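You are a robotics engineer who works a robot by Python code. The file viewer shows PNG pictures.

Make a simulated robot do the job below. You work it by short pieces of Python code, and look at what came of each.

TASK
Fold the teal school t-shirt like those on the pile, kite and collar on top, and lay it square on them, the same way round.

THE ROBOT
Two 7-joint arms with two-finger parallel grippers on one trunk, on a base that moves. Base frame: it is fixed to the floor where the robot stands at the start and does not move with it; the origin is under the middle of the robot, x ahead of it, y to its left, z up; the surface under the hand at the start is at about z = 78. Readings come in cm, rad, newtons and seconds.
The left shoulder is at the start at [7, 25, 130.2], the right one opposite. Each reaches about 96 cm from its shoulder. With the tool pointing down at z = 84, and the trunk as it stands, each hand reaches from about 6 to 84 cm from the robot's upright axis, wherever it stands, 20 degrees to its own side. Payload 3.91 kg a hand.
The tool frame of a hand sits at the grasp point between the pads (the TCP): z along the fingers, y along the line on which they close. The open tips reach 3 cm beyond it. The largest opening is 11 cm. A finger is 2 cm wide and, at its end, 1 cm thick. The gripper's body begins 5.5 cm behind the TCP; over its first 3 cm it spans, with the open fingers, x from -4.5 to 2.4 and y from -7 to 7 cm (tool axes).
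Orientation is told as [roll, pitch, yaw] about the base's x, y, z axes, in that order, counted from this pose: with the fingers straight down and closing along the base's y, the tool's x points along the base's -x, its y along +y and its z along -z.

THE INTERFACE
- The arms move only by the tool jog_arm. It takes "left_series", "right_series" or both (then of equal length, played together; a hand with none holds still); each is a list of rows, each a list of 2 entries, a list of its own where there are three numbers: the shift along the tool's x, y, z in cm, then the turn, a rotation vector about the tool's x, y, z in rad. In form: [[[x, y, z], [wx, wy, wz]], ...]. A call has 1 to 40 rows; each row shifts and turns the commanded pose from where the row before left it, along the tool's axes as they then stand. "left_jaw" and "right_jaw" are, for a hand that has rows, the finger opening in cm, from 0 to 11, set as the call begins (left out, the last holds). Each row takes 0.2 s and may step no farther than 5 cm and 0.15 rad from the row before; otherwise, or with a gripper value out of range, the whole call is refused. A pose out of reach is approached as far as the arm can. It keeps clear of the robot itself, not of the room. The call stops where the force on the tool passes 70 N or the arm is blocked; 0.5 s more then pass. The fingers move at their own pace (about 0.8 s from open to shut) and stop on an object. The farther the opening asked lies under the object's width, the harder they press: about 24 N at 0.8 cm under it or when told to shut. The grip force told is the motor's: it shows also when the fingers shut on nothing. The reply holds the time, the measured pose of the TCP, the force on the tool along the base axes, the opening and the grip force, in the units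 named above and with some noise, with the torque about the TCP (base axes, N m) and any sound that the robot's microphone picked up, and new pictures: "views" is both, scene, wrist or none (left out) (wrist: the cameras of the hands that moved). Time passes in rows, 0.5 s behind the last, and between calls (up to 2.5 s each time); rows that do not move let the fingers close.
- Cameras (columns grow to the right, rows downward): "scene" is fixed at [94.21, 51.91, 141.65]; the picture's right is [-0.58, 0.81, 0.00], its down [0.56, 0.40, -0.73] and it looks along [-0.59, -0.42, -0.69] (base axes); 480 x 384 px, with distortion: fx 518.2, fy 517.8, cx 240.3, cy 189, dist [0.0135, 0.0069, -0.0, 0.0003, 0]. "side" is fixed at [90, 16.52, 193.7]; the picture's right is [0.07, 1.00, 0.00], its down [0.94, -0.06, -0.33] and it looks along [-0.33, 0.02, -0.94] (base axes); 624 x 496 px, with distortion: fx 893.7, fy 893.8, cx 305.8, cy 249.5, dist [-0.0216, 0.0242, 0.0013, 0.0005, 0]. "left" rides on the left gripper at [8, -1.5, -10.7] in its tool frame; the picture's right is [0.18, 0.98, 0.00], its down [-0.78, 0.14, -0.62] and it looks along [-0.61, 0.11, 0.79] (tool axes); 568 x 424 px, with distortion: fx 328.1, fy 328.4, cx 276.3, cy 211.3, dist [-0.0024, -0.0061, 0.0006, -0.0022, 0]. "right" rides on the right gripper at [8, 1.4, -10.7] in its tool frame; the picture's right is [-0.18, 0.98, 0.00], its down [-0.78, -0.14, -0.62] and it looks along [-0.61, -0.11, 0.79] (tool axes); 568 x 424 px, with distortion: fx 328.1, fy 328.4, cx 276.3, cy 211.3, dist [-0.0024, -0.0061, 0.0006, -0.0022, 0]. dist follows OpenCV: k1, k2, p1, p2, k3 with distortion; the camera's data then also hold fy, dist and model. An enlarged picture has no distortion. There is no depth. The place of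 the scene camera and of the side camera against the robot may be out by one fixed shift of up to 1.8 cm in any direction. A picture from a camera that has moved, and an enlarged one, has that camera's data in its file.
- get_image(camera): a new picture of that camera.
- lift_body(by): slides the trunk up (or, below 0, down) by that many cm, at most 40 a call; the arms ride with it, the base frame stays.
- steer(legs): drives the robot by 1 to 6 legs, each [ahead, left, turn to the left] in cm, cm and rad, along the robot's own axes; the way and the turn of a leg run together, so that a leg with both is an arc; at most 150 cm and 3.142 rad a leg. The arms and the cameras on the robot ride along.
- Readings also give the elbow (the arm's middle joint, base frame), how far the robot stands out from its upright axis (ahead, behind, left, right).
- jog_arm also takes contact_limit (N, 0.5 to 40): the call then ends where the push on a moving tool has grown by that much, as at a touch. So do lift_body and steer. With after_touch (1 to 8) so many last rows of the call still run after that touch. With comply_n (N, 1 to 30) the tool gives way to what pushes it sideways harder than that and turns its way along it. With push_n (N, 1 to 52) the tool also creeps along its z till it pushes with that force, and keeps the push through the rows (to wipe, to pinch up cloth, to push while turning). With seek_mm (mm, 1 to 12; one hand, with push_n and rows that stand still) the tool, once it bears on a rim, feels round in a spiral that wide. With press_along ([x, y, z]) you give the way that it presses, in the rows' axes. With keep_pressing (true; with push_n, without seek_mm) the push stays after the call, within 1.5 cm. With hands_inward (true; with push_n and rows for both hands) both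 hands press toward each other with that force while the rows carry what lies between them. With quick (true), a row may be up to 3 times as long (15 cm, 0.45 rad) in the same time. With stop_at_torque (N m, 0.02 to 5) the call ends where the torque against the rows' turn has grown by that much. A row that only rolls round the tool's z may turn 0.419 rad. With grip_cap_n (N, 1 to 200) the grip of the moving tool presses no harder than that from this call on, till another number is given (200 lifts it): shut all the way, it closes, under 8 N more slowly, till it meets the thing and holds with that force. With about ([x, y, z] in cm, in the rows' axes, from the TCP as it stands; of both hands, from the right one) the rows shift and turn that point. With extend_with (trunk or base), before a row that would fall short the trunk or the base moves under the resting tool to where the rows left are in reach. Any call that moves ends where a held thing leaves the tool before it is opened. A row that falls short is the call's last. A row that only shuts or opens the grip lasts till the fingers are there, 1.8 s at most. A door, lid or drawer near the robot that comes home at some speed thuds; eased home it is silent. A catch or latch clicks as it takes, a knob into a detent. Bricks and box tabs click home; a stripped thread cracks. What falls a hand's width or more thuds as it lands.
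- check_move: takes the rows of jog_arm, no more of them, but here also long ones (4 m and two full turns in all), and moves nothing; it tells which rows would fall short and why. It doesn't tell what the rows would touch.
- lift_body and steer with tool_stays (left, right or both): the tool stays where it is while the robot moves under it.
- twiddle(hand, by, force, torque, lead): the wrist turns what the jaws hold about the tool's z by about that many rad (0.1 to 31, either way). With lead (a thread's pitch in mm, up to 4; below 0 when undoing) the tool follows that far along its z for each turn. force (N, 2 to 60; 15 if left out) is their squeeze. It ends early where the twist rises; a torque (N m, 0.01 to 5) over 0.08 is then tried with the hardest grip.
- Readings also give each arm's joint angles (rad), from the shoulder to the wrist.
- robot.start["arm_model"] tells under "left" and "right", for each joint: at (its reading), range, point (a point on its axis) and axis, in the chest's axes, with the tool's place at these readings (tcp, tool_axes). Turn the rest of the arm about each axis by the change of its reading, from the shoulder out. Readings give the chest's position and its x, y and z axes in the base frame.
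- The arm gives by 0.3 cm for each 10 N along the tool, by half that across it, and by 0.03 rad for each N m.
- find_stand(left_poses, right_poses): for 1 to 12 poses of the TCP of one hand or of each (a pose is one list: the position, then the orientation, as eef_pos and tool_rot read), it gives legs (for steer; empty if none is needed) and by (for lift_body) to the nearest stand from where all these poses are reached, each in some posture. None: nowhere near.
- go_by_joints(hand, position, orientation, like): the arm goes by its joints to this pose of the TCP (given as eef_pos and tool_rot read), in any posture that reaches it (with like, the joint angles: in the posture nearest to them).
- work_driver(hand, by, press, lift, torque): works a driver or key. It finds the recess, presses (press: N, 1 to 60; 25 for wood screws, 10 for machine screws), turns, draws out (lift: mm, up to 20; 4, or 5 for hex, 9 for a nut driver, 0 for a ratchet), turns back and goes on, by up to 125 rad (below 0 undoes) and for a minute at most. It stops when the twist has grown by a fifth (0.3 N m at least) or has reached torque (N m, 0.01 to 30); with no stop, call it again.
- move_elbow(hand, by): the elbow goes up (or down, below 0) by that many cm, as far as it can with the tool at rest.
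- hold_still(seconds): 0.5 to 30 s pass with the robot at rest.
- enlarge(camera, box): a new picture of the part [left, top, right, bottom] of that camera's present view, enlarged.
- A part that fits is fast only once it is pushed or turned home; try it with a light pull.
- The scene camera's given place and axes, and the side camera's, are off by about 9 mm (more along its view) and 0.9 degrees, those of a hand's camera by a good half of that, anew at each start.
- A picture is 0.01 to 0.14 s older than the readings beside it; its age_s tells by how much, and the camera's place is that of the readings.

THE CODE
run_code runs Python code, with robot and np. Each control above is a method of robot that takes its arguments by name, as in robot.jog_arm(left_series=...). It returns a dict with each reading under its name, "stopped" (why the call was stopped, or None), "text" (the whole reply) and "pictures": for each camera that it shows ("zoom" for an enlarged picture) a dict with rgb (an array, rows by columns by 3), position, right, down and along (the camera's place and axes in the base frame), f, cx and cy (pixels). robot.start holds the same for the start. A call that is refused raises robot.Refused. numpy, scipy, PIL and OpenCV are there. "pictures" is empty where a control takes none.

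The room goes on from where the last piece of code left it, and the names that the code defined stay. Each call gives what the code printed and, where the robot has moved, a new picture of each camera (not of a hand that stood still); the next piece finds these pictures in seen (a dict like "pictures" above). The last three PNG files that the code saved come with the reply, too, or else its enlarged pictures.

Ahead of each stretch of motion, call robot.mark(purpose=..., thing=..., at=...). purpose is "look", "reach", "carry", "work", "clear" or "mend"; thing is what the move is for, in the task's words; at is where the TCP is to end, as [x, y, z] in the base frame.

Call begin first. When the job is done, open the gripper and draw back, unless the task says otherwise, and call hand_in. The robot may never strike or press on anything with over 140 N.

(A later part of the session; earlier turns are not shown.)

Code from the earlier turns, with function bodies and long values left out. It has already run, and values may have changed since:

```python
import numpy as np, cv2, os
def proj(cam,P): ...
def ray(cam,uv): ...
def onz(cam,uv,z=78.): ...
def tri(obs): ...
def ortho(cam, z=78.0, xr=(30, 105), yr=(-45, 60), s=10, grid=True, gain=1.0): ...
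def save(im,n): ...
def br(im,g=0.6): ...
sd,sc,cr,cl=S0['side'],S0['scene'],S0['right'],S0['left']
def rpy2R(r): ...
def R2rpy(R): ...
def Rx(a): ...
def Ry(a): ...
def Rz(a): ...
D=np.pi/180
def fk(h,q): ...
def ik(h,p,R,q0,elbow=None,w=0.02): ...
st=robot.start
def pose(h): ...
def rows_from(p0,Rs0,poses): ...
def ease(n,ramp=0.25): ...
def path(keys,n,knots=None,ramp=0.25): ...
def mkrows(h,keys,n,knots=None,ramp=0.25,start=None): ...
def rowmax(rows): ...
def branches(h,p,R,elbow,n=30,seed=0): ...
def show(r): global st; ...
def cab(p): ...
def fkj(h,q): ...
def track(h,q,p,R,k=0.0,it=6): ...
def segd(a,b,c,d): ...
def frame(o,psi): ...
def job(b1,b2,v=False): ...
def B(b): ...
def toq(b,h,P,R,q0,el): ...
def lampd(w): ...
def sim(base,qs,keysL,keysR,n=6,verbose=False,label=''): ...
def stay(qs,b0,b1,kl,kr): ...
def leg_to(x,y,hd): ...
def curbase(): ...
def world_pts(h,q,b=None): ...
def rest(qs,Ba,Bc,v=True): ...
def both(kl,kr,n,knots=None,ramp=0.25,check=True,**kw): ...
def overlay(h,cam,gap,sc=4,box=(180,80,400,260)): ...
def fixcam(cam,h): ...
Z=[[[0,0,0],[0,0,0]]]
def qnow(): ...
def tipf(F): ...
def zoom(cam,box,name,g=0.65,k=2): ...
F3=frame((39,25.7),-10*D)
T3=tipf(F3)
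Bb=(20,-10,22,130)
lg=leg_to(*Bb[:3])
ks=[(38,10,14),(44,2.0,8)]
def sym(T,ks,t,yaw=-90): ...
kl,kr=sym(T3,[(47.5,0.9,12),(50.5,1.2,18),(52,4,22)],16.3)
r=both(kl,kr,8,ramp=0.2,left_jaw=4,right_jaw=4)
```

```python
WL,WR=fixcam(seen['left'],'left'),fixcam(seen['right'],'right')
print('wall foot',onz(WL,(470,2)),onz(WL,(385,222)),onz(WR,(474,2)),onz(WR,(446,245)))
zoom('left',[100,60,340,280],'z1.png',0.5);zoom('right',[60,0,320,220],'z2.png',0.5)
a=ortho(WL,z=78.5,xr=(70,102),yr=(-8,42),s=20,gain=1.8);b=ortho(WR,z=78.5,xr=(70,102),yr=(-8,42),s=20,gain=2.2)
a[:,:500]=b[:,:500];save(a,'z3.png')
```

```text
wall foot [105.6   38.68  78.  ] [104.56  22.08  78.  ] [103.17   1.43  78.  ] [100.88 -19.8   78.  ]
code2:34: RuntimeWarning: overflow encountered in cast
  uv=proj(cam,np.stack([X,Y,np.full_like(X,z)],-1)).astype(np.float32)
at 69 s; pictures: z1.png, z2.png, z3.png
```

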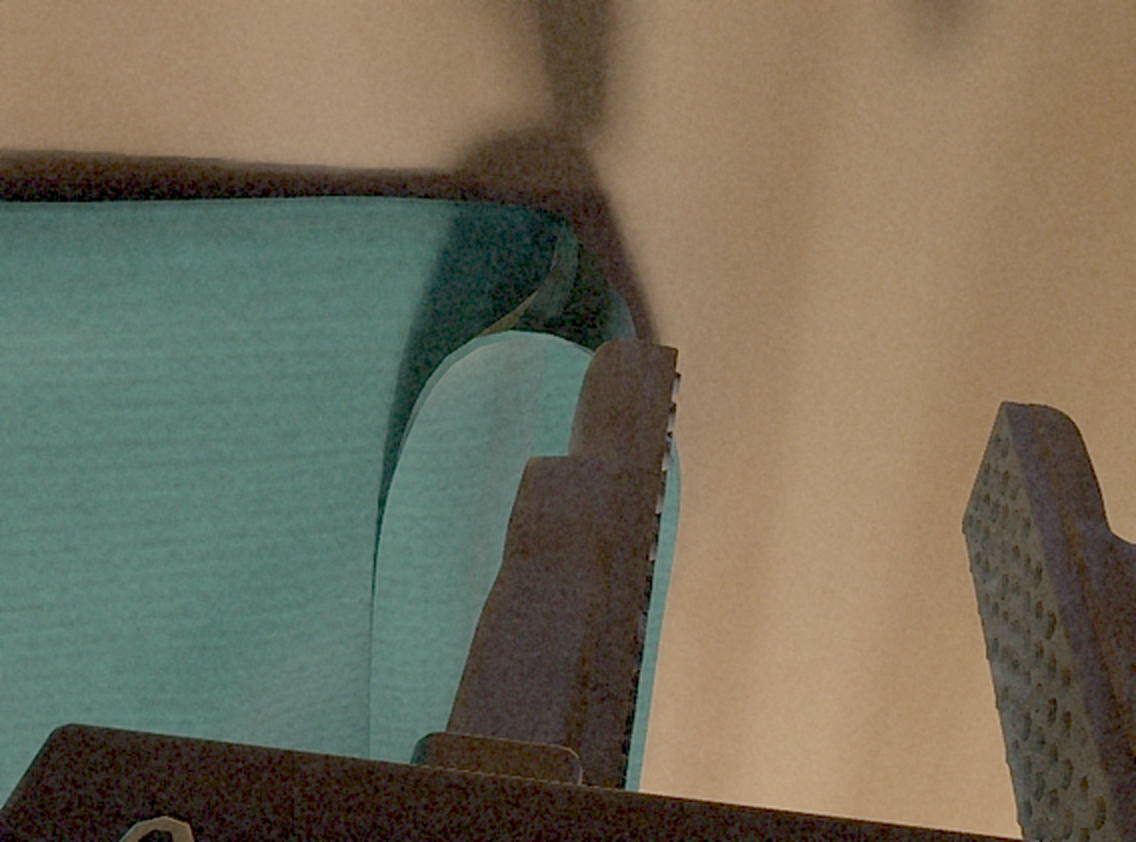

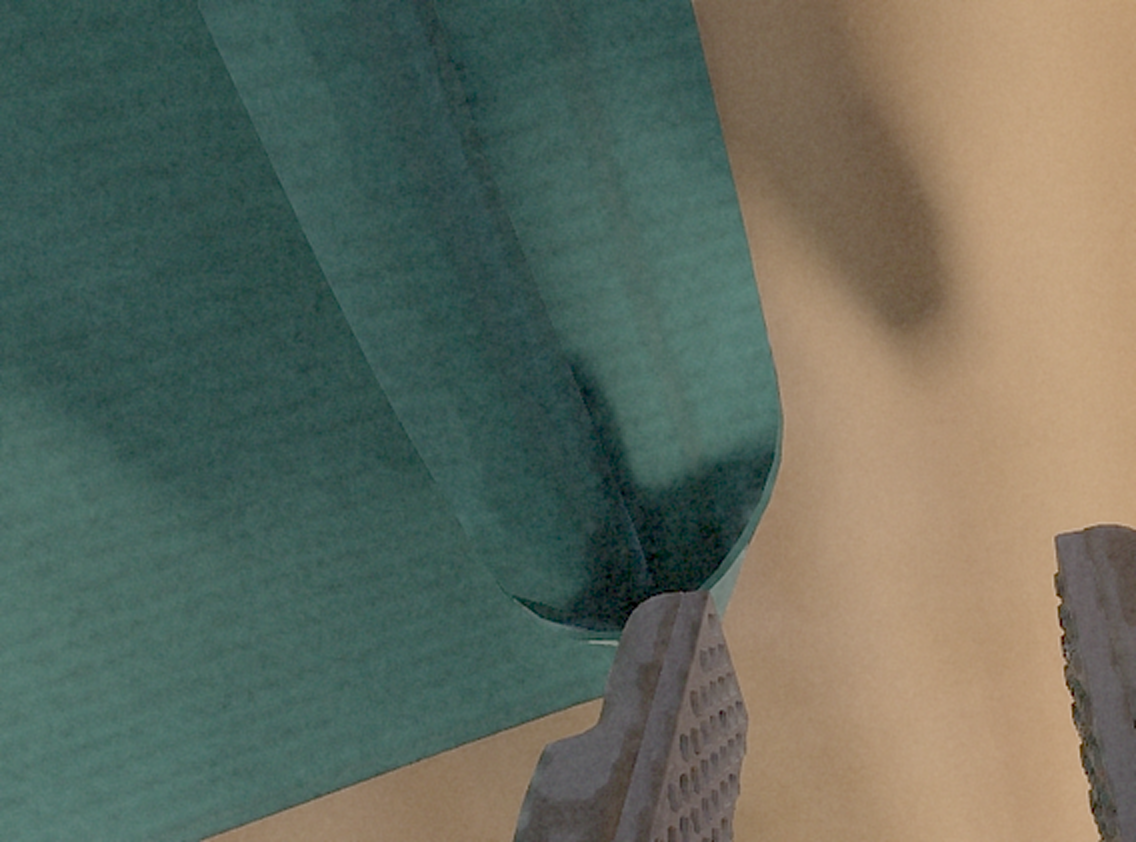

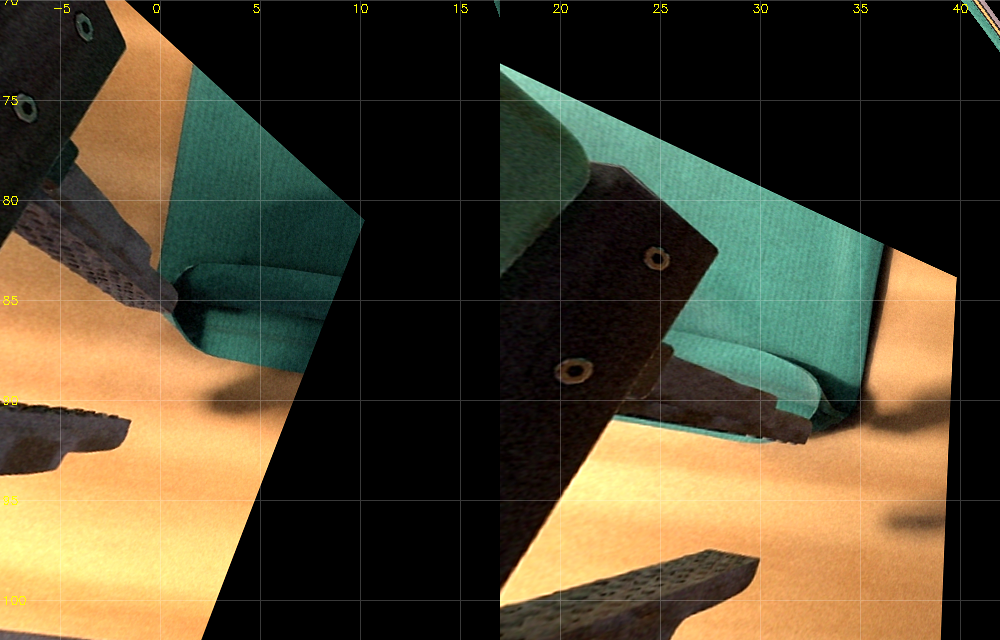

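```python
kl,kr=sym(T3,[(48.5,5.5,14),(44,3.5,5),(43.6,1.2,5)],10.2)
kl[0]=T3(48.5,13,5.5,-90,14);kr[0]=T3(48.5,-13,5.5,-90,14)
robot.mark(purpose='mend',thing='curled hem of the teal t-shirt',at=list(kl[-1][0]))
r=both(kl,kr,9,ramp=0.25,left_jaw=1.3,right_jaw=1.3)
r=robot.jog_arm(left_series=Z*5,right_series=Z*5,push_n=3.5);show(r)
```

```text
[(np.float64(1.94), np.float64(0.05)), (np.float64(1.96), np.float64(0.05))]
t 72.0 stopped None
left [83.47 28.3  82.25] [  4.98  -0.29 -99.98] F [0.2, -0.6, -0.1] gap 1.3 0.0 elb [49.89, 36.11, 119.5] cab 17.5 q [1.311, 0.223, -1.969, 0.876, 1.653, -0.969, -1.44]
right [79.85  8.19 82.18] [   5.27   -0.17 -100.1 ] F [-0.2, 0.0, 0.1] gap 1.32 0.0 elb [74.02, -22.6, 121.49] cab 73.8 q [1.368, 0.202, -2.07, 1.274, -1.731, 1.016, 0.182]
base [20.43, -10.38, 0.382] chest [20.66, -10.09, 130.28]
  > left joints allow a turn about the tool's z of: [1.396, -4.538]
  > right joints allow a turn about the tool's z of: [2.793, -3.142]
  > stops so far: 1
t 73.5 stopped None
left [83.56 28.21 81.53] [  5.1   -0.23 -99.98] F [0.0, -0.7, 0.1] gap 1.3 0.1 elb [49.92, 35.7, 118.9] cab 17.9 q [1.297, 0.213, -1.965, 0.852, 1.651, -0.963, -1.45]
right [79.95  8.23 81.56] [   5.27   -0.11 -100.1 ] F [0.1, 0.2, 0.1] gap 1.32 0.1 elb [73.79, -22.4, 121.01] cab 73.6 q [1.358, 0.197, -2.072, 1.258, -1.733, 1.009, 0.175]
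base [20.43, -10.38, 0.382] chest [20.67, -10.1, 130.28]
  > left_mean force: [-0.08, -0.6, -0.03]
  > right_mean force: [-0.05, 0.08, 0.12]
  > left joints allow a turn about the tool's z of: [1.396, -4.538]
  > right joints allow a turn about the tool's z of: [2.967, -3.142]
  > stops so far: 1
at 74 s; pictures: scene, right, left, side
```

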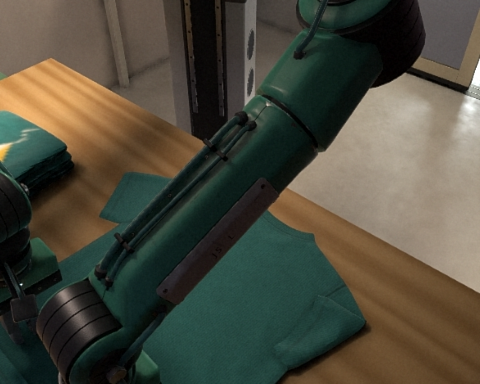

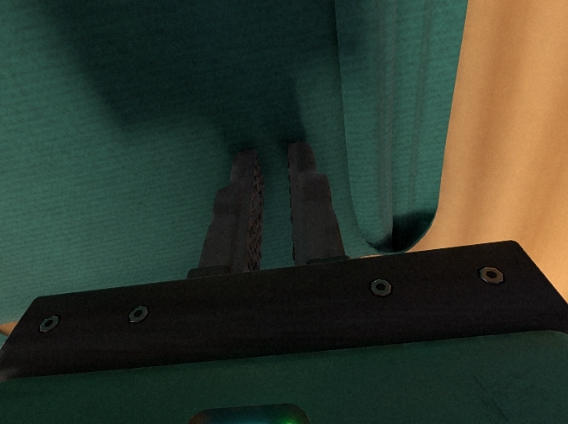

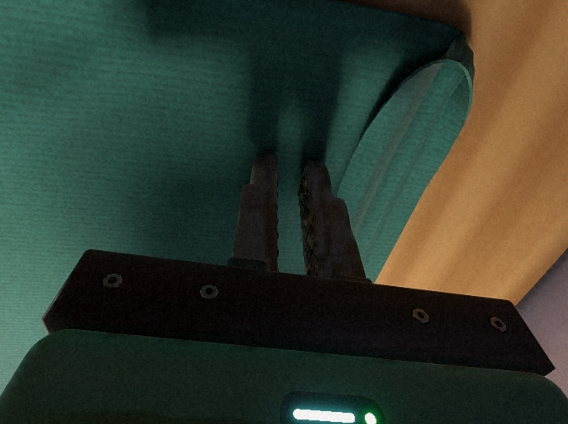

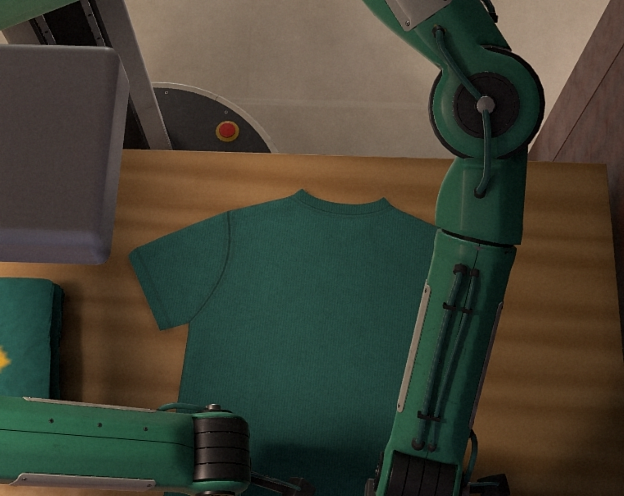

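```python
r=robot.jog_arm(left_series=Z*5,right_series=Z*5,push_n=4);show(r)
rows=[[[0,d,0],[0,0,0]] for d in (1.7,1.1,0.6,0)]
r=robot.jog_arm(left_series=rows,right_series=rows,push_n=4,left_jaw=8.1,right_jaw=8.1);show(r)
```

```text
t 74.9 stopped None
left [83.6  28.22 81.1 ] [  5.1   -0.29 -99.92] F [-0.1, -1.3, 3.7] gap 1.3 0.1 elb [49.99, 35.3, 118.49] cab 18.3 q [1.285, 0.206, -1.96, 0.829, 1.653, -0.962, -1.463]
right [79.95  8.21 81.15] [  5.21  -0.11 -99.98] F [0.0, 0.1, 4.7] gap 1.3 0.1 elb [73.7, -22.31, 120.71] cab 73.6 q [1.349, 0.194, -2.072, 1.244, -1.733, 1.004, 0.166]
base [20.43, -10.38, 0.382] chest [20.55, -10.15, 130.32]
  > left_mean force: [0.18, -0.68, 1.41]
  > right_mean force: [-0.07, 0.07, 1.63]
  > left joints allow a turn about the tool's z of: [1.396, -4.538]
  > right joints allow a turn about the tool's z of: [2.967, -3.142]
  > stops so far: 1
t 76.6 stopped None
left [86.94 27.66 81.39] [  4.58   0.29 -99.81] F [-1.0, -0.1, 4.4] gap 8.15 0.2 elb [51.89, 30.59, 117.09] cab 22.8 q [1.25, 0.079, -1.909, 0.581, 1.688, -1.021, -1.592]
right [83.33  7.56 81.46] [  5.21  -0.17 -99.98] F [0.5, -0.4, 3.0] gap 8.12 0.1 elb [73.81, -22.6, 120.51] cab 73.8 q [1.344, 0.202, -2.049, 1.159, -1.691, 1.009, 0.058]
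base [20.43, -10.38, 0.382] chest [20.58, -10.14, 130.3]
  > left joints allow a turn about the tool's z of: [1.396, -4.538]
  > right joints allow a turn about the tool's z of: [2.967, -2.967]
  > stops so far: 1
at 77 s; pictures: scene, right, left, side
```

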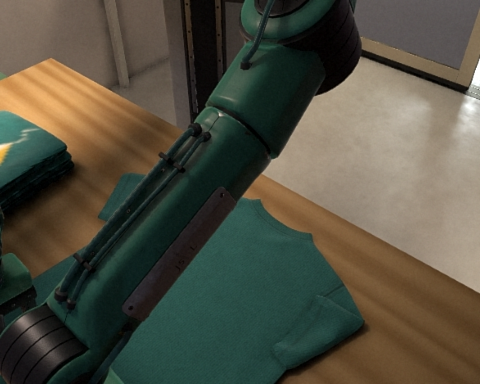

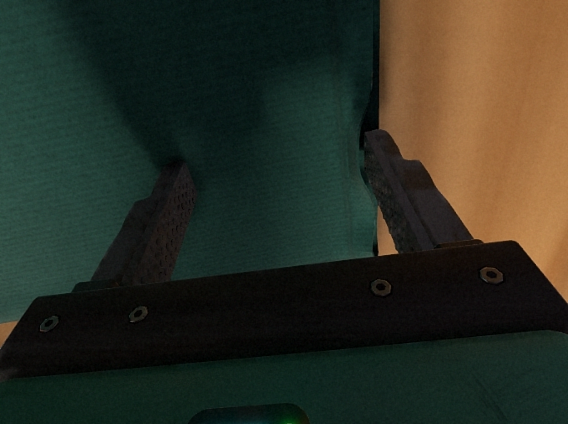

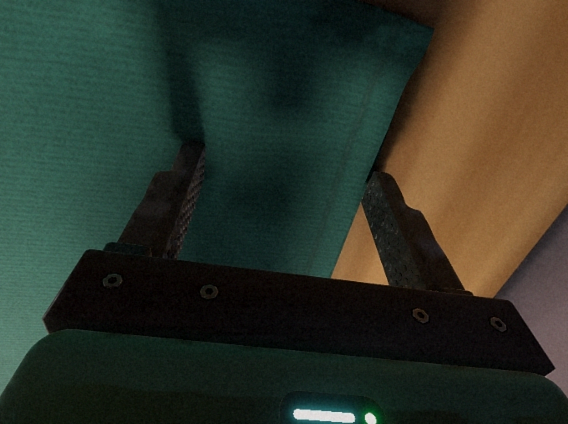

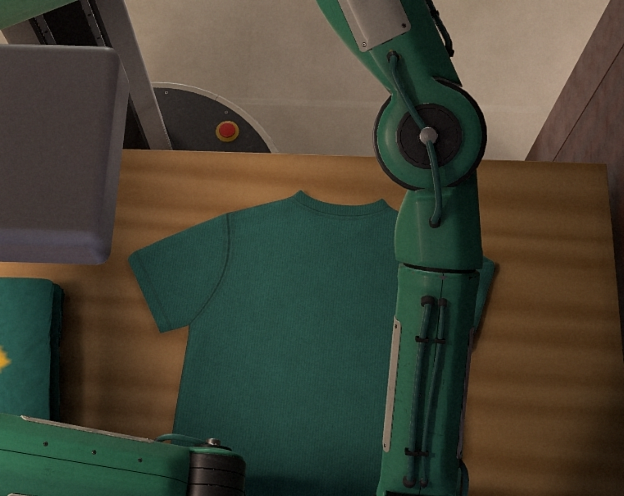

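```python
def fixside(cam):
    c=dict(cam);p=cam['position'];q=np.array([47.5,37.6,78.])
    c['position']=q+(p-q)*0.983;return c
SD=fixside(seen['side']);WL,WR=fixcam(seen['left'],'left'),fixcam(seen['right'],'right')
pts={'neckR':(301,191),'neckL':(384,199),'shR':(229,213),'tipR':(128,256),'innR':(160,333),'pitR':(189,326),'edgeR':(175,412),'foldL':(497,263)}
W={k:onz(SD,v,78.3) for k,v in pts.items()}
W['hemL']=onz(WL,(433,28),78.3);W['hemLmid']=onz(WL,(332,276),78.3);W['sideL']=onz(WL,(352,0),78.3)
W['hemRmid']=onz(WR,(380,2),78.3);W['hemR2']=onz(WR,(377,252),78.3);W['sideR']=onz(WR,(2,323),78.3)
for k,v in W.items(): print(k,v,Rz(-10*D).T@(v-[39,25.7,0]))
save(ortho(SD,z=78.3,xr=(32,95),yr=(-16,58),s=14,gain=1.4),'z1.png')
zoom('scene',[230,220,400,384],'z2.png')
```

```text
neckR [40.54 19.46 78.3 ] [ 2.6  -5.88 78.3 ]
neckL [42.48 30.77 78.3 ] [ 2.55  5.59 78.3 ]
shR [43.14  9.42 78.3 ] [  6.91 -15.31  78.3 ]
tipR [48.46 -4.37 78.3 ] [ 14.53 -27.97  78.3 ]
innR [59.39 -0.19 78.3 ] [ 24.57 -21.96  78.3 ]
pitR [58.7   3.61 78.3 ] [ 23.23 -18.34  78.3 ]
edgeR [69.8   1.58 78.3 ] [ 34.52 -18.41  78.3 ]
foldL [52.73 45.   78.3 ] [10.17 21.39 78.3 ]
hemL [92.56 33.88 78.3 ] [51.33 17.36 78.3 ]
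hemLmid [90.27 19.88 78.3 ] [51.5   3.17 78.3 ]
sideL [89.3  34.77 78.3 ] [47.96 17.66 78.3 ]
hemRmid [89.62 12.29 78.3 ] [52.18 -4.41 78.3 ]
hemR2 [87.28 -0.89 78.3 ] [ 52.17 -17.8   78.3 ]
sideR [63.22  3.49 78.3 ] [ 27.71 -17.67  78.3 ]
at 77 s; pictures: z1.png, z2.png
```

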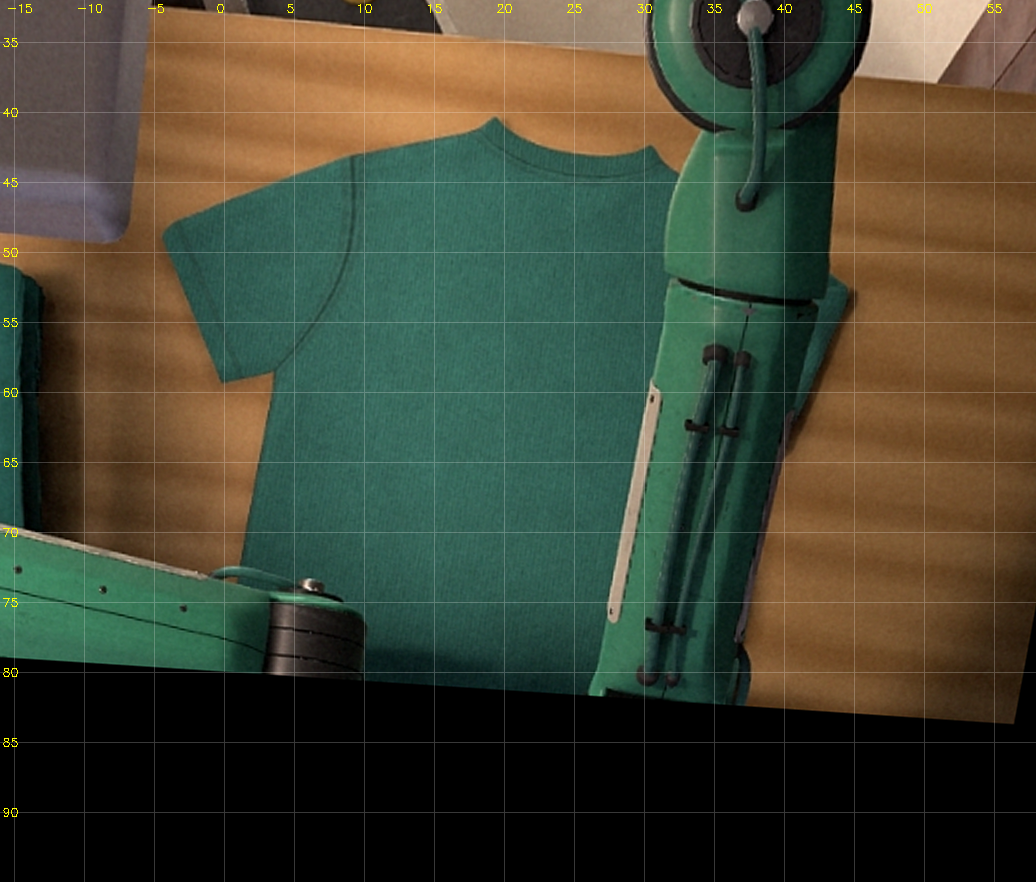

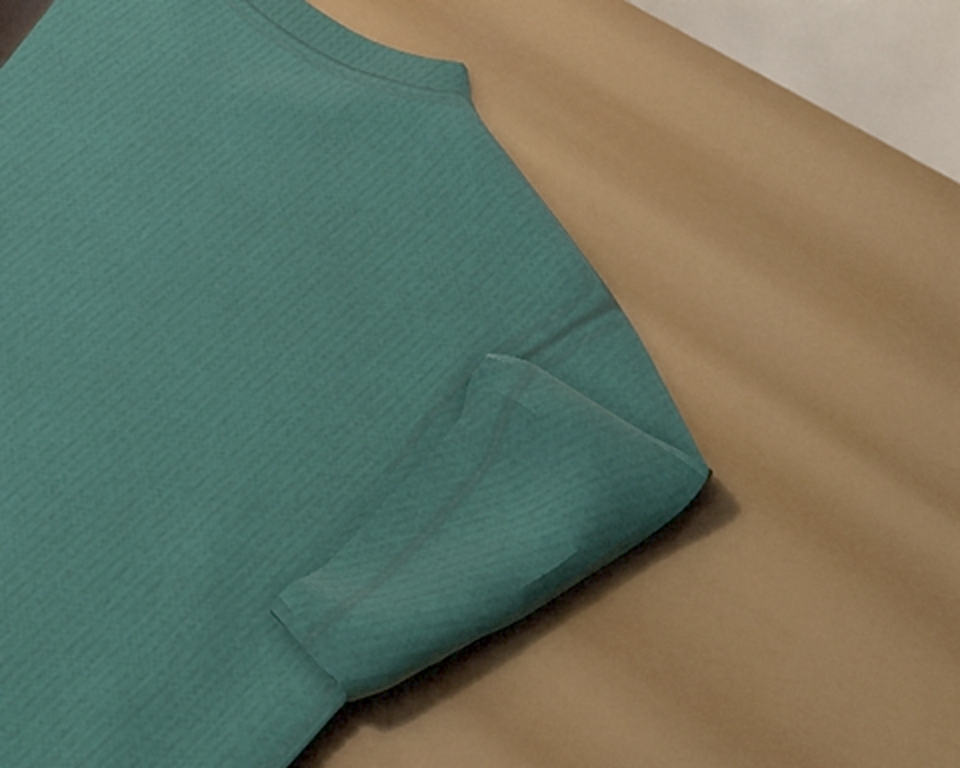

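```python
G=frame((41.5,25.1),-10*D);TG=tipf(G)
for sideR,fR,cz in ((-25,25,130),(-35,30,130),(-35,30,122)):
    b=curbase();b=(b[0],b[1],b[2],cz)
    qs=stay(qnow(),curbase(),b,pose('left'),pose('right'))
    kl=[TG(42,9,7,-80,5),TG(24,-8,10,-35,0),TG(14,-24.8,5,0,0),TG(14,-24.8,0,0,0),TG(14,-19,8,0,0,-8),TG(14,-10,12,0,0,-20),TG(14,2,1.5,0,0,-40)]
    kr=[TG(45,-11,7,-80,5),TG(45,-16,7,-35,5),TG(45,-16.3,5,0,10),TG(45,-16.3,0,0,10),TG(45,-14.5,3,0,15,-8),TG(45,-11,5,0,20,-18),TG(45,-6,1.5,0,fR,sideR)]
    sim(B(b),qs,kl,kr,verbose=True)
```

```text
L [ 1.39  0.24 -1.94  0.96  1.65 -1.05 -1.21] [ 50.34  36.77 122.46]  R [ 1.45  0.27 -2.03  1.29 -1.65  1.08 -0.1 ] [ 75.24 -25.06 124.59] lamp 34
    L [ 1.53  0.37 -2.07  1.82  1.4  -1.08  0.33] [ 47.72  41.37 127.72]  R [ 1.49  0.38 -2.08  1.44 -1.68  1.03 -0.84] [ 75.84 -29.38 126.11] lamp 32
    L [ 1.3   0.13 -2.07  1.99  1.08 -1.22  1.46] [ 51.56  32.73 118.54]  R [ 1.5   0.35 -2.17  1.46 -1.79  0.98 -1.33] [ 75.77 -28.07 126.18] lamp 32
    L [ 1.22  0.11 -2.13  1.9   1.01 -1.17  1.44] [ 50.85  31.86 115.58]  R [ 1.41  0.31 -2.18  1.37 -1.82  0.93 -1.33] [ 75.18 -26.74 122.82] lamp 33
    L [ 1.38  0.36 -2.05  2.08  1.16 -1.07  1.28] [ 47.24  40.77 122.02]  R [ 1.46  0.2  -2.2   1.32 -1.78  1.1  -1.32] [ 74.72 -22.29 124.59] lamp 34
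    L [ 1.46  0.69 -2.02  2.08  1.49 -0.9   0.79] [ 37.86  49.48 125.78]  R [ 1.45  0.02 -2.22  1.13 -1.72  1.29 -1.4 ] [ 72.51 -15.58 124.31] lamp 34
    L [ 1.14  0.83 -1.87  1.55  2.11 -0.93 -0.21] [ 30.63  51.09 117.85]  R [ 1.28 -0.23 -2.27  0.67 -1.72  1.37 -1.59] [ 66.19  -7.61 118.04] lamp 35
    {'errL': 0.0, 'errR': 0.0, 'cab': 3.8, 'arm': 17.7, 'lamp': 32.1, 'low': 28.6}
    L [ 1.39  0.24 -1.94  0.96  1.65 -1.05 -1.21] [ 50.34  36.77 122.46]  R [ 1.45  0.27 -2.03  1.29 -1.65  1.08 -0.1 ] [ 75.24 -25.06 124.59] lamp 34
    L [ 1.53  0.37 -2.07  1.82  1.4  -1.08  0.33] [ 47.72  41.37 127.72]  R [ 1.49  0.38 -2.08  1.44 -1.68  1.03 -0.84] [ 75.84 -29.38 126.11] lamp 32
    L [ 1.3   0.13 -2.07  1.99  1.08 -1.22  1.46] [ 51.56  32.73 118.54]  R [ 1.5   0.35 -2.17  1.46 -1.79  0.98 -1.33] [ 75.77 -28.07 126.18] lamp 32
    L [ 1.22  0.11 -2.13  1.9   1.01 -1.17  1.44] [ 50.85  31.86 115.58]  R [ 1.41  0.31 -2.18  1.37 -1.82  0.93 -1.33] [ 75.18 -26.74 122.82] lamp 33
    L [ 1.38  0.36 -2.05  2.08  1.16 -1.07  1.28] [ 47.24  40.77 122.02]  R [ 1.46  0.2  -2.2   1.32 -1.78  1.1  -1.32] [ 74.72 -22.29 124.59] lamp 34
    L [ 1.46  0.69 -2.02  2.08  1.49 -0.9   0.79] [ 37.86  49.48 125.78]  R [ 1.45  0.02 -2.22  1.13 -1.72  1.29 -1.4 ] [ 72.51 -15.58 124.31] lamp 34
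    L [ 1.14  0.83 -1.87  1.55  2.11 -0.93 -0.21] [ 30.63  51.09 117.85]  R [ 1.15 -0.36 -2.29  0.37 -1.83  1.5  -1.78] [ 60.97  -4.15 114.  ] lamp 36
    {'errL': 0.0, 'errR': 0.0, 'cab': 3.8, 'arm': 17.7, 'lamp': 32.1, 'low': 27.0}
    L [ 1.51  0.29 -1.92  1.09  1.68 -1.14 -1.16] [ 49.68  38.85 119.31]  R [ 1.57  0.32 -1.98  1.4  -1.59  1.17 -0.09] [ 75.83 -26.79 121.31] lamp 37
    L [ 1.67  0.41 -2.01  1.9   1.52 -1.16  0.32] [ 46.76  42.4  124.94]  R [ 1.6   0.44 -2.02  1.55 -1.62  1.15 -0.84] [ 76.07 -31.43 122.36] lamp 36
    L [ 1.5   0.11 -2.03  2.11  1.26 -1.22  1.52] [ 53.28  32.71 118.41]  R [ 1.6   0.41 -2.09  1.58 -1.73  1.1  -1.34] [ 76.06 -30.5  122.37] lamp 36
    L [ 1.42  0.1  -2.1   2.04  1.16 -1.17  1.51] [ 53.12  32.   115.11]  R [ 1.52  0.38 -2.12  1.51 -1.78  1.04 -1.33] [ 75.94 -29.33 119.34] lamp 36
    L [ 1.56  0.37 -2.01  2.19  1.34 -1.08  1.3 ] [ 47.92  41.23 121.12]  R [ 1.58  0.26 -2.13  1.46 -1.74  1.21 -1.32] [ 75.54 -24.63 121.3 ] lamp 37
    L [ 1.61  0.73 -1.97  2.17  1.64 -0.98  0.8 ] [ 36.89  50.3  122.74]  R [ 1.58  0.08 -2.15  1.27 -1.68  1.39 -1.4 ] [ 73.74 -17.63 121.48] lamp 37
    L [ 1.29  0.91 -1.89  1.71  2.11 -0.98 -0.1 ] [ 29.07  52.86 114.42]  R [ 1.4  -0.26 -2.29  0.75 -1.72  1.58 -1.64] [ 66.47  -6.21 114.33] lamp 38
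    {'errL': 0.0, 'errR': 0.0, 'cab': 2.6, 'arm': 17.7, 'lamp': 35.9, 'low': 27.3}
at 77 s; pictures: none, as the robot has not moved
```

```python
kl=[TG(44,9.5,5,-85,5),TG(28,-3,9,-45,0),TG(14,-24.8,4,0,0)]
kr=[TG(45.5,-10.5,5,-85,5),TG(45,-15,7,-45,7),TG(45,-16.3,4,0,10)]
robot.mark(purpose='reach',thing='right sleeve and right side of the teal t-shirt',at=list(kl[-1][0]))
r=both(kl,kr,20,knots=[0,0.13,0.55,1],ramp=0.2,left_jaw=3.6,right_jaw=3.6)
```

```text
[(np.float64(3.63), np.float64(0.102)), (np.float64(1.89), np.float64(0.102))]
t 81.7 stopped None
left [50.9  -1.64 84.84] [ -0.17  -0.29 -10.31] F [0.4, -0.4, -0.1] gap 3.62 0.1 elb [50.8, 33.0, 117.12] cab 20.5 q [1.255, 0.14, -2.066, 1.979, 1.031, -1.236, 1.454]
right [82.47  1.44 84.78] [  0.23 -10.08 -10.2 ] F [-0.2, -0.1, 0.1] gap 3.58 0.1 elb [75.48, -27.5, 126.1] cab 78.6 q [1.489, 0.333, -2.189, 1.456, -1.801, 0.955, -1.304]
base [20.43, -10.38, 0.382] chest [20.58, -10.19, 130.35]
  > left joints allow a turn about the tool's z of: [4.887, -2.793]
  > right joints allow a turn about the tool's z of: [4.538, -1.571]
  > stops so far: 1
at 82 s; pictures: scene, right, left, side
```

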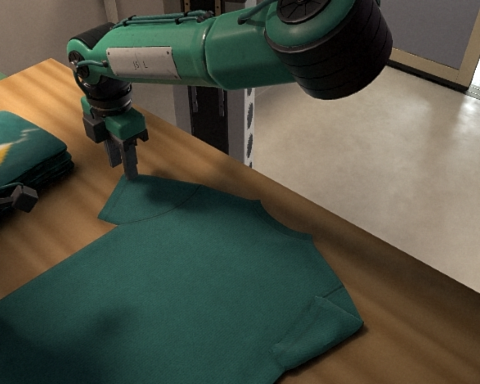

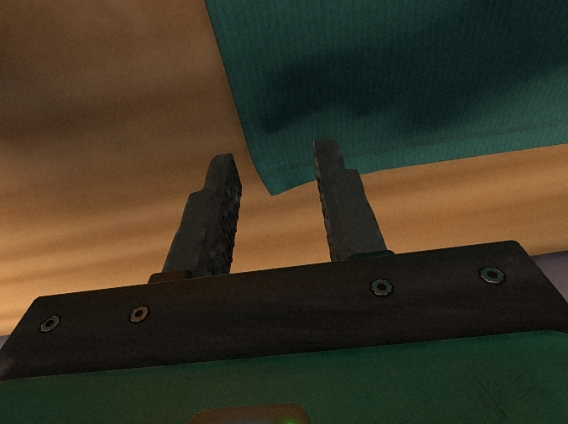

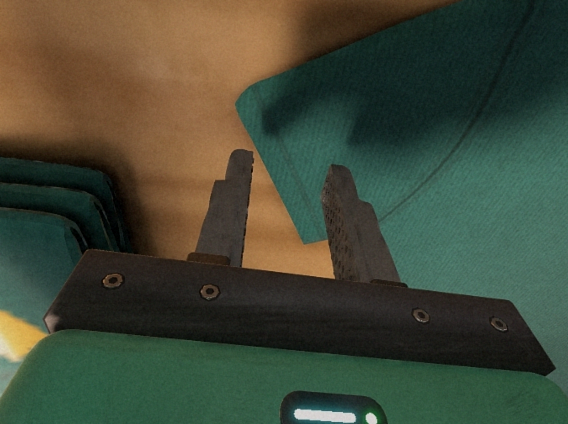

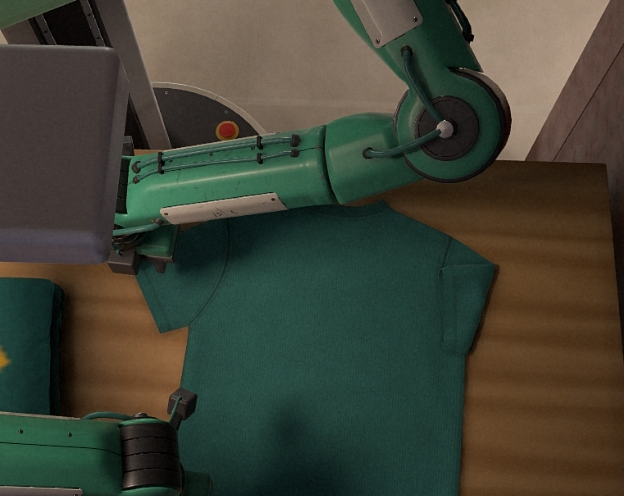

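```python
def toG(p): return Rz(-10*D).T@(np.array(p)-[41.5,25.1,0])
SD=fixside(seen['side']);WL,WR=fixcam(seen['left'],'left'),fixcam(seen['right'],'right')
for n,c,p in (('tip',WL,(236,106)),('inner',WL,(305,244)),('top',WL,(460,1)),('hemcorner',WR,(272,195)),('edge',WR,(243,135)),('edge',WR,(205,2)),('hem',WR,(565,143)),('leftedge',SD,(465,356)),('leftedge',SD,(459,493)),('foldtop',SD,(497,264)),('sleevetip',SD,(440,267))):
    print(n,toG(onz(c,p,78.3)))
```

```text
tip [ 12.31 -27.69  78.3 ]
inner [ 21.48 -21.85  78.3 ]
top [  5.86 -18.42  78.3 ]
hemcorner [ 50.38 -17.37  78.3 ]
edge [ 45.3  -18.07  78.3 ]
edge [ 38.58 -17.95  78.3 ]
hem [49.75  0.99 78.3 ]
leftedge [20.76 17.89 78.3 ]
leftedge [38.   18.01 78.3 ]
foldtop [ 7.75 21.55 78.3 ]
sleevetip [ 9.   13.98 78.3 ]
at 82 s; pictures: none, as the robot has not moved
```

```python
def press(hs=('left','right'),f=7,n=4):
    r=robot.jog_arm(**{h+'_series':Z*n for h in hs},push_n=f);show(r);return r
def pinch(hs=('left','right'),f=6,n=7,rows=None):
    r=robot.jog_arm(**{h+'_series':(rows or Z*n) for h in hs},**{h+'_jaw':0 for h in hs},push_n=f,grip_cap_n=7.5);show(r);return r
robot.mark(purpose='reach',thing='right sleeve and right side of the teal t-shirt',at=list(TG(14,-24.7,0,0,0)[0]))
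r=both([TG(14,-24.7,0.45,0,0)],[TG(45,-16.1,0.55,0,10)],4,check=False)
r=press()
assert min(st['left_contact_force'][2],st['right_contact_force'][2])>3.5
robot.mark(purpose='work',thing='pinch up the right side of the teal t-shirt',at=list(pose('left')[0]))
r=pinch()
```

```text
[(np.float64(0.99), np.float64(0.002)), (np.float64(0.96), np.float64(0.001))]
t 83.0 stopped None
left [50.99 -1.69 81.37] [-0.17 -0.17 -9.8 ] F [0.1, -0.3, -0.1] gap 3.62 0.1 elb [50.1, 32.4, 114.89] cab 21.2 q [1.196, 0.134, -2.096, 1.908, 0.984, -1.201, 1.438]
right [82.44  1.45 81.53] [  0.23 -10.08 -10.2 ] F [-0.2, -0.1, 0.1] gap 3.58 0.1 elb [75.09, -26.7, 123.82] cab 77.8 q [1.429, 0.309, -2.196, 1.391, -1.824, 0.922, -1.309]
base [20.43, -10.38, 0.382] chest [20.58, -10.19, 130.35]
  > left joints allow a turn about the tool's z of: [4.712, -2.793]
  > right joints allow a turn about the tool's z of: [4.538, -1.571]
  > stops so far: 1
t 84.0 stopped None
left [50.95 -1.69 81.1 ] [-0.06 -0.29 -9.8 ] F [1.2, 0.5, 6.7] gap 3.62 0.0 elb [50.02, 32.4, 114.7] cab 21.2 q [1.19, 0.133, -2.098, 1.901, 0.979, -1.199, 1.435]
right [82.56  1.44 81.11] [  0.4 -10.2 -10.2] F [-1.4, -1.2, 7.8] gap 3.55 0.0 elb [75.01, -26.61, 123.39] cab 77.7 q [1.419, 0.305, -2.196, 1.374, -1.826, 0.911, -1.318]
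base [20.43, -10.38, 0.382] chest [20.45, -10.26, 130.39]
  > left_mean force: [0.55, 0.36, 4.03]
  > right_mean force: [-0.27, -0.33, 2.61]
  > left joints allow a turn about the tool's z of: [4.712, -2.793]
  > right joints allow a turn about the tool's z of: [4.538, -1.571]
  > stops so far: 1
t 88.1 stopped None
left [50.97 -1.71 81.11] [-0.11  0.23 -9.8 ] F [-0.5, -1.2, 7.8] gap 0.35 7.9 elb [50.0, 32.4, 114.6] cab 21.2 q [1.189, 0.133, -2.093, 1.897, 0.99, -1.203, 1.428]
right [82.55  1.5  81.13] [  0.23 -10.2  -10.14] F [0.6, 0.6, 3.7] gap 0.45 7.6 elb [75.0, -26.5, 123.39] cab 77.6 q [1.421, 0.304, -2.194, 1.374, -1.826, 0.918, -1.318]
base [20.43, -10.38, 0.382] chest [20.48, -10.25, 130.36]
  > left_mean force: [0.28, -0.38, 6.17]
  > right_mean force: [-0.62, -0.15, 6.12]
  > left joints allow a turn about the tool's z of: [4.712, -2.793]
  > right joints allow a turn about the tool's z of: [4.538, -1.571]
  > stops so far: 1
at 88 s; pictures: scene, right, left, side
```

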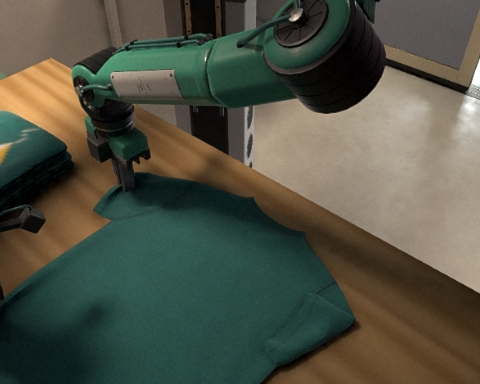

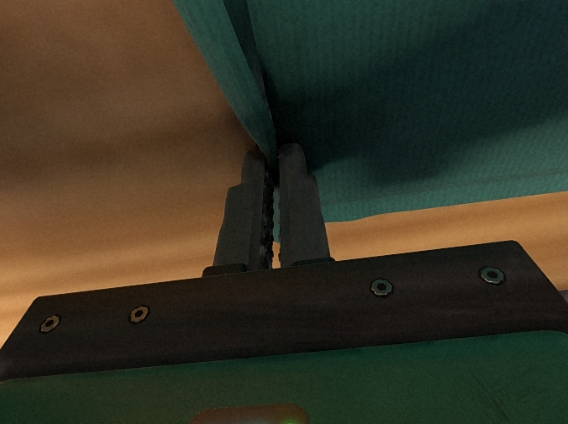

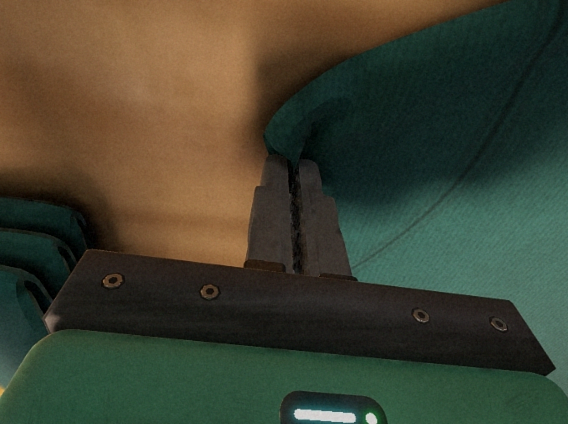

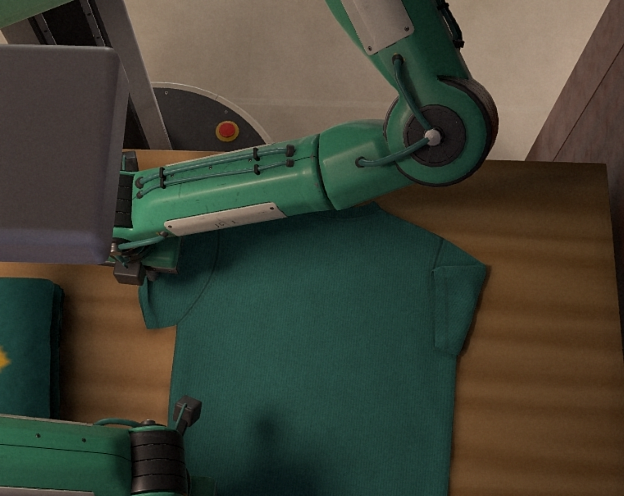

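```python
SD=fixside(seen['side'])
for n,p in (('leftedge',(456,358)),('leftedge',(449,493)),('foldtop',(489,266)),('pitR',(176,322))): print(n,toG(onz(SD,p,78.3)))
kl=[TG(14,-19.3,6.5,0,0,-5),TG(14,-11.5,11,0,0,-14),TG(14,-4,7.3,0,0,-23),TG(14,1.7,1.9,0,0,-30)]
kr=[TG(45,-14.4,2.8,0,12,-5),TG(45,-11.4,4.4,0,15,-12),TG(45,-8.6,3.5,0,18,-19),TG(45,-6.8,1.9,0,20,-25)]
sim(B(curbase()),qnow(),kl,kr)
robot.mark(purpose='work',thing='fold the right side of the teal t-shirt onto its back',at=list(kl[-1][0]))
r=both(kl,kr,20,knots=[0,.25,.5,.75,1],ramp=0.2,left_jaw=0,right_jaw=0,grip_cap_n=20)
```

```text
leftedge [21.15 16.75 78.3 ]
leftedge [38.13 16.78 78.3 ]
foldtop [ 8.15 20.49 78.3 ]
pitR [ 20.32 -19.96  78.3 ]
    {'errL': 0.0, 'errR': 0.0, 'cab': 4.0, 'arm': 24.6, 'lamp': 33.8, 'low': 28.7}
[(np.float64(2.38), np.float64(0.037)), (np.float64(0.93), np.float64(0.031))]
t 93.1 stopped None
left [55.83 25.74 82.27] [-29.91  -0.52 -10.08] F [-0.2, -1.1, 0.4] gap 0.28 24.6 elb [31.12, 51.49, 119.69] cab 3.9 q [1.208, 0.833, -1.929, 1.689, 1.826, -0.848, 0.068]
right [83.83 11.89 82.12] [-26.41 -17.88  -1.2 ] F [-0.5, 0.0, 0.0] gap 0.38 24.0 elb [67.18, -9.71, 117.48] cab 61.6 q [1.264, -0.162, -2.115, 0.698, -1.792, 1.428, -1.632]
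base [20.43, -10.38, 0.382] chest [20.52, -9.97, 130.31]
  > left joints allow a turn about the tool's z of: [2.967, -3.316]
  > right joints allow a turn about the tool's z of: [4.712, -1.222]
  > stops so far: 1
at 93 s; pictures: scene, right, left, side
```

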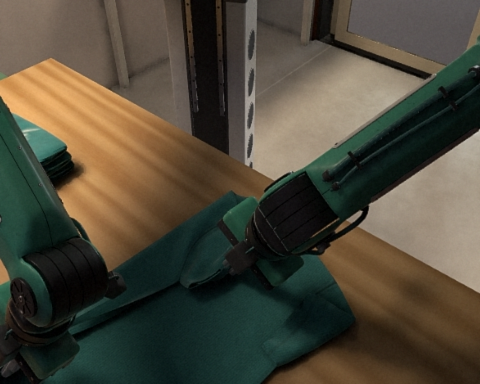

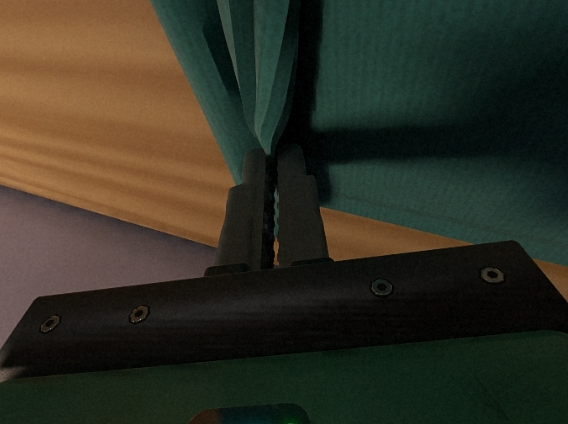

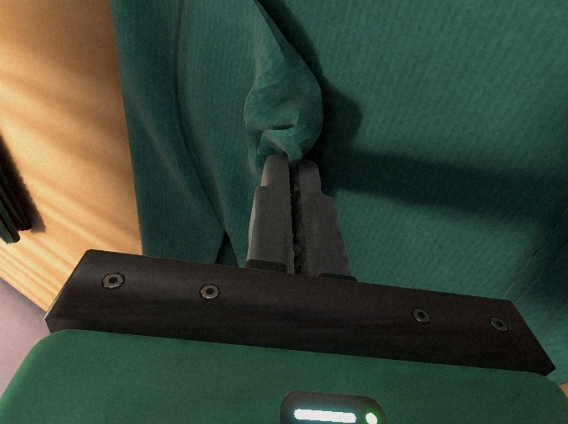

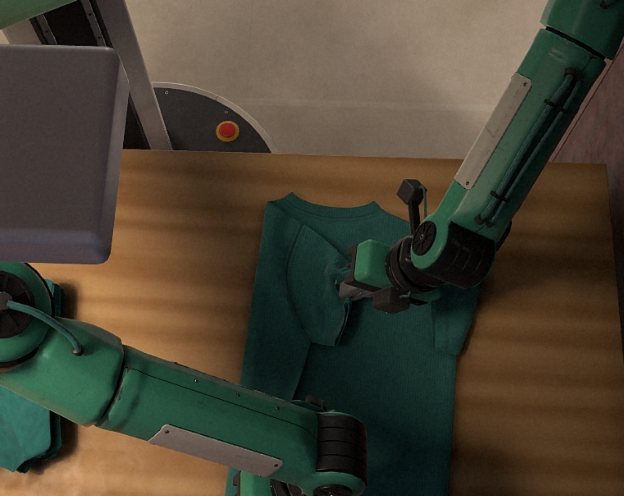

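```python
SD=fixside(seen['side']);WL,WR=fixcam(seen['left'],'left'),fixcam(seen['right'],'right')
for n,c,p,z in (('fold',SD,(267,204),78.7),('fold',SD,(254,290),78.8),('fold',SD,(240,383),78.8),('fold',SD,(225,493),78.8),('neckR',SD,(291,191),78.3),('neckL',SD,(374,201),78.3),('leftedge',SD,(456,358),78.3),('leftedge',SD,(449,493),78.3),('foldWL',WL,(111,2),78.8),('foldWL',WL,(143,255),78.8),('foldWR',WR,(152,2),78.9),('foldWR',WR,(233,183),78.9)):
    print(n,toG(onz(c,p,z)))
zoom('side',[210,170,480,400],'z1.png');zoom('right',[130,0,400,260],'z2.png',0.5)
```

```text
fold [  2.62 -10.11  78.7 ]
fold [ 15.02 -10.31  78.8 ]
fold [ 27.48 -10.51  78.8 ]
fold [ 41.14 -10.54  78.8 ]
neckR [ 0.18 -7.1  78.3 ]
neckL [ 0.43  4.41 78.3 ]
leftedge [21.15 16.75 78.3 ]
leftedge [38.13 16.78 78.3 ]
foldWL [  9.28 -10.53  78.8 ]
foldWL [ 28.24 -10.18  78.8 ]
foldWR [ 37.94 -10.53  78.9 ]
foldWR [ 48.61 -10.69  78.9 ]
at 93 s; pictures: z1.png, z2.png
```

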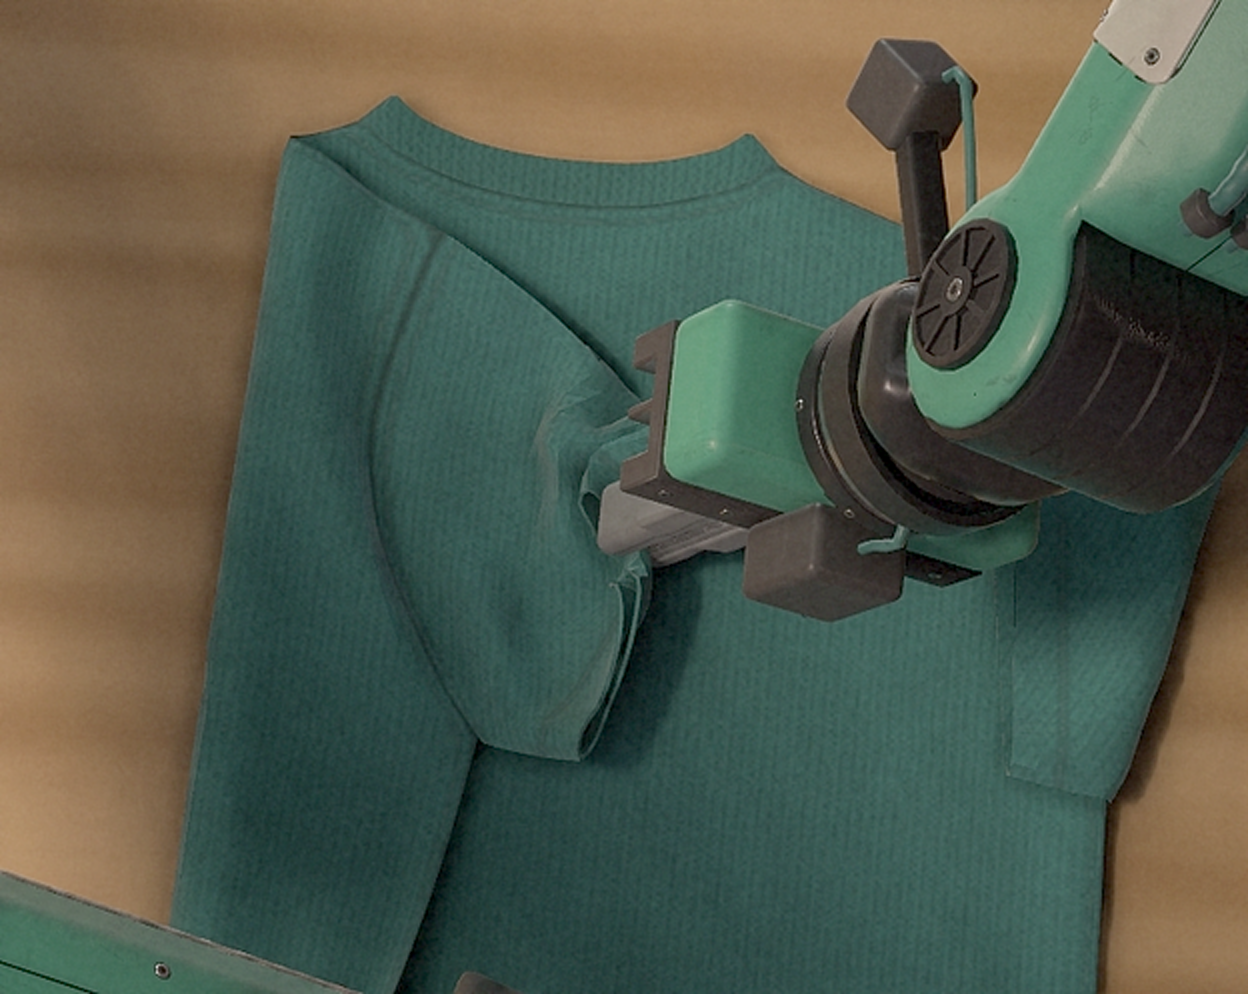

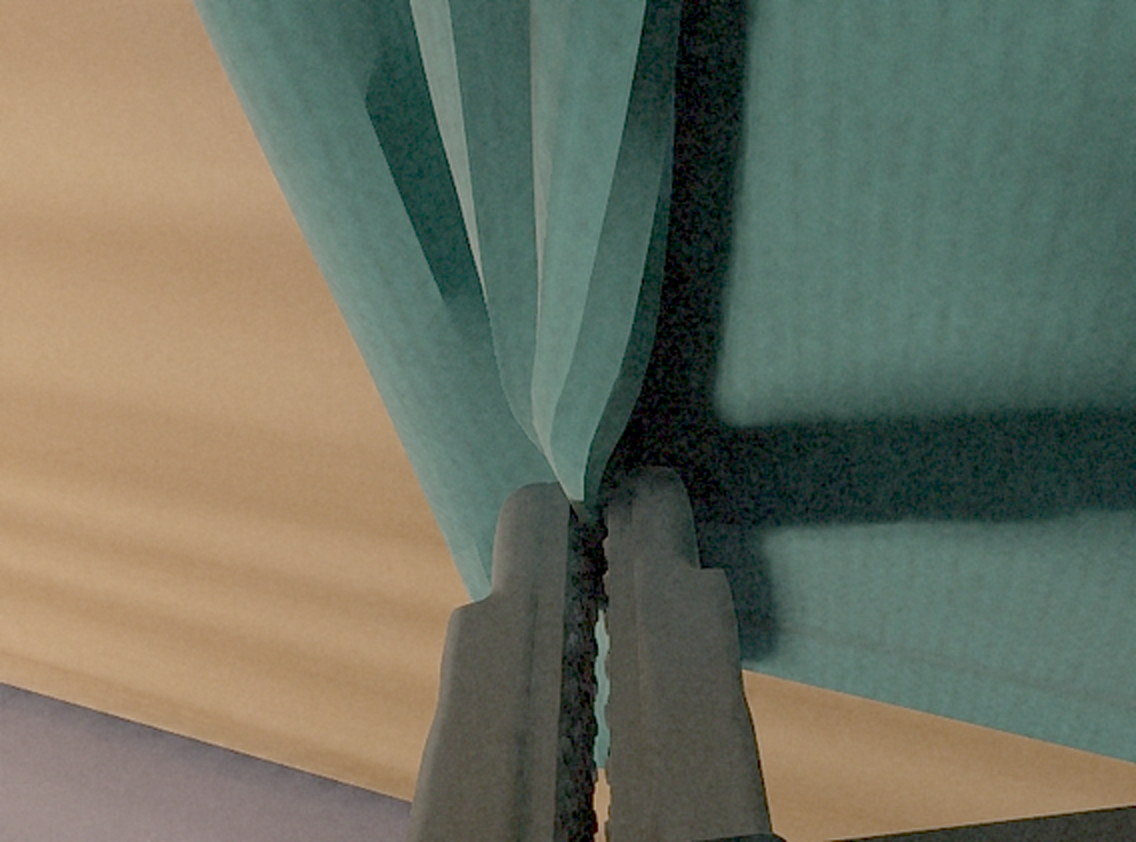

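```python
kl=[TG(14,3.2,2.6,0,0,-30),TG(13.5,7,5,0,0,-22),TG(13,9,8,0,0,-12)]
kr=[TG(45,-5.6,2.6,0,20,-23),TG(45,-2.5,5,0,20,-14),TG(45,-1,8,0,18,-5)]
robot.mark(purpose='clear',thing='right side of the teal t-shirt',at=list(kl[-1][0]))
r=both(kl,kr,9,ramp=0.4,left_jaw=3.6,right_jaw=3.6)
def vint(o1,o2):
    A=[];b=[]
    for c,uv in (o1,o2):
        d=ray(c,uv)[:2];n=np.array([-d[1],d[0]]);A.append(n);b.append(n@c['position'][:2])
    return np.linalg.solve(A,b)
print('column front corners at start',vint((sc,(269,100)),(sd,(152,84))),vint((sc,(318,100)),(sd,(238,80))))
```

```text
[(np.float64(1.56), np.float64(0.066)), (np.float64(1.39), np.float64(0.063))]
t 95.4 stopped None
left [55.97 32.37 88.94] [-12.2    0.11  -9.91] F [-0.3, -0.9, 0.1] gap 3.58 0.0 elb [29.2, 53.4, 125.91] cab 2.2 q [1.428, 0.927, -2.007, 1.85, 1.534, -0.991, 0.342]
right [84.77 16.73 88.81] [ -5.61 -17.99  -8.02] F [0.0, 0.0, 0.0] gap 3.58 0.1 elb [71.11, -13.6, 122.91] cab 65.1 q [1.401, -0.031, -2.002, 0.97, -1.808, 1.232, -1.459]
base [20.43, -10.38, 0.382] chest [20.51, -9.94, 130.39]
  > left joints allow a turn about the tool's z of: [3.316, -2.618]
  > right joints allow a turn about the tool's z of: [4.538, -1.396]
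  > stops so far: 1
column front corners at start [-2.45 -8.09] [5.84 9.72]
at 95 s; pictures: scene, right, left, side
```

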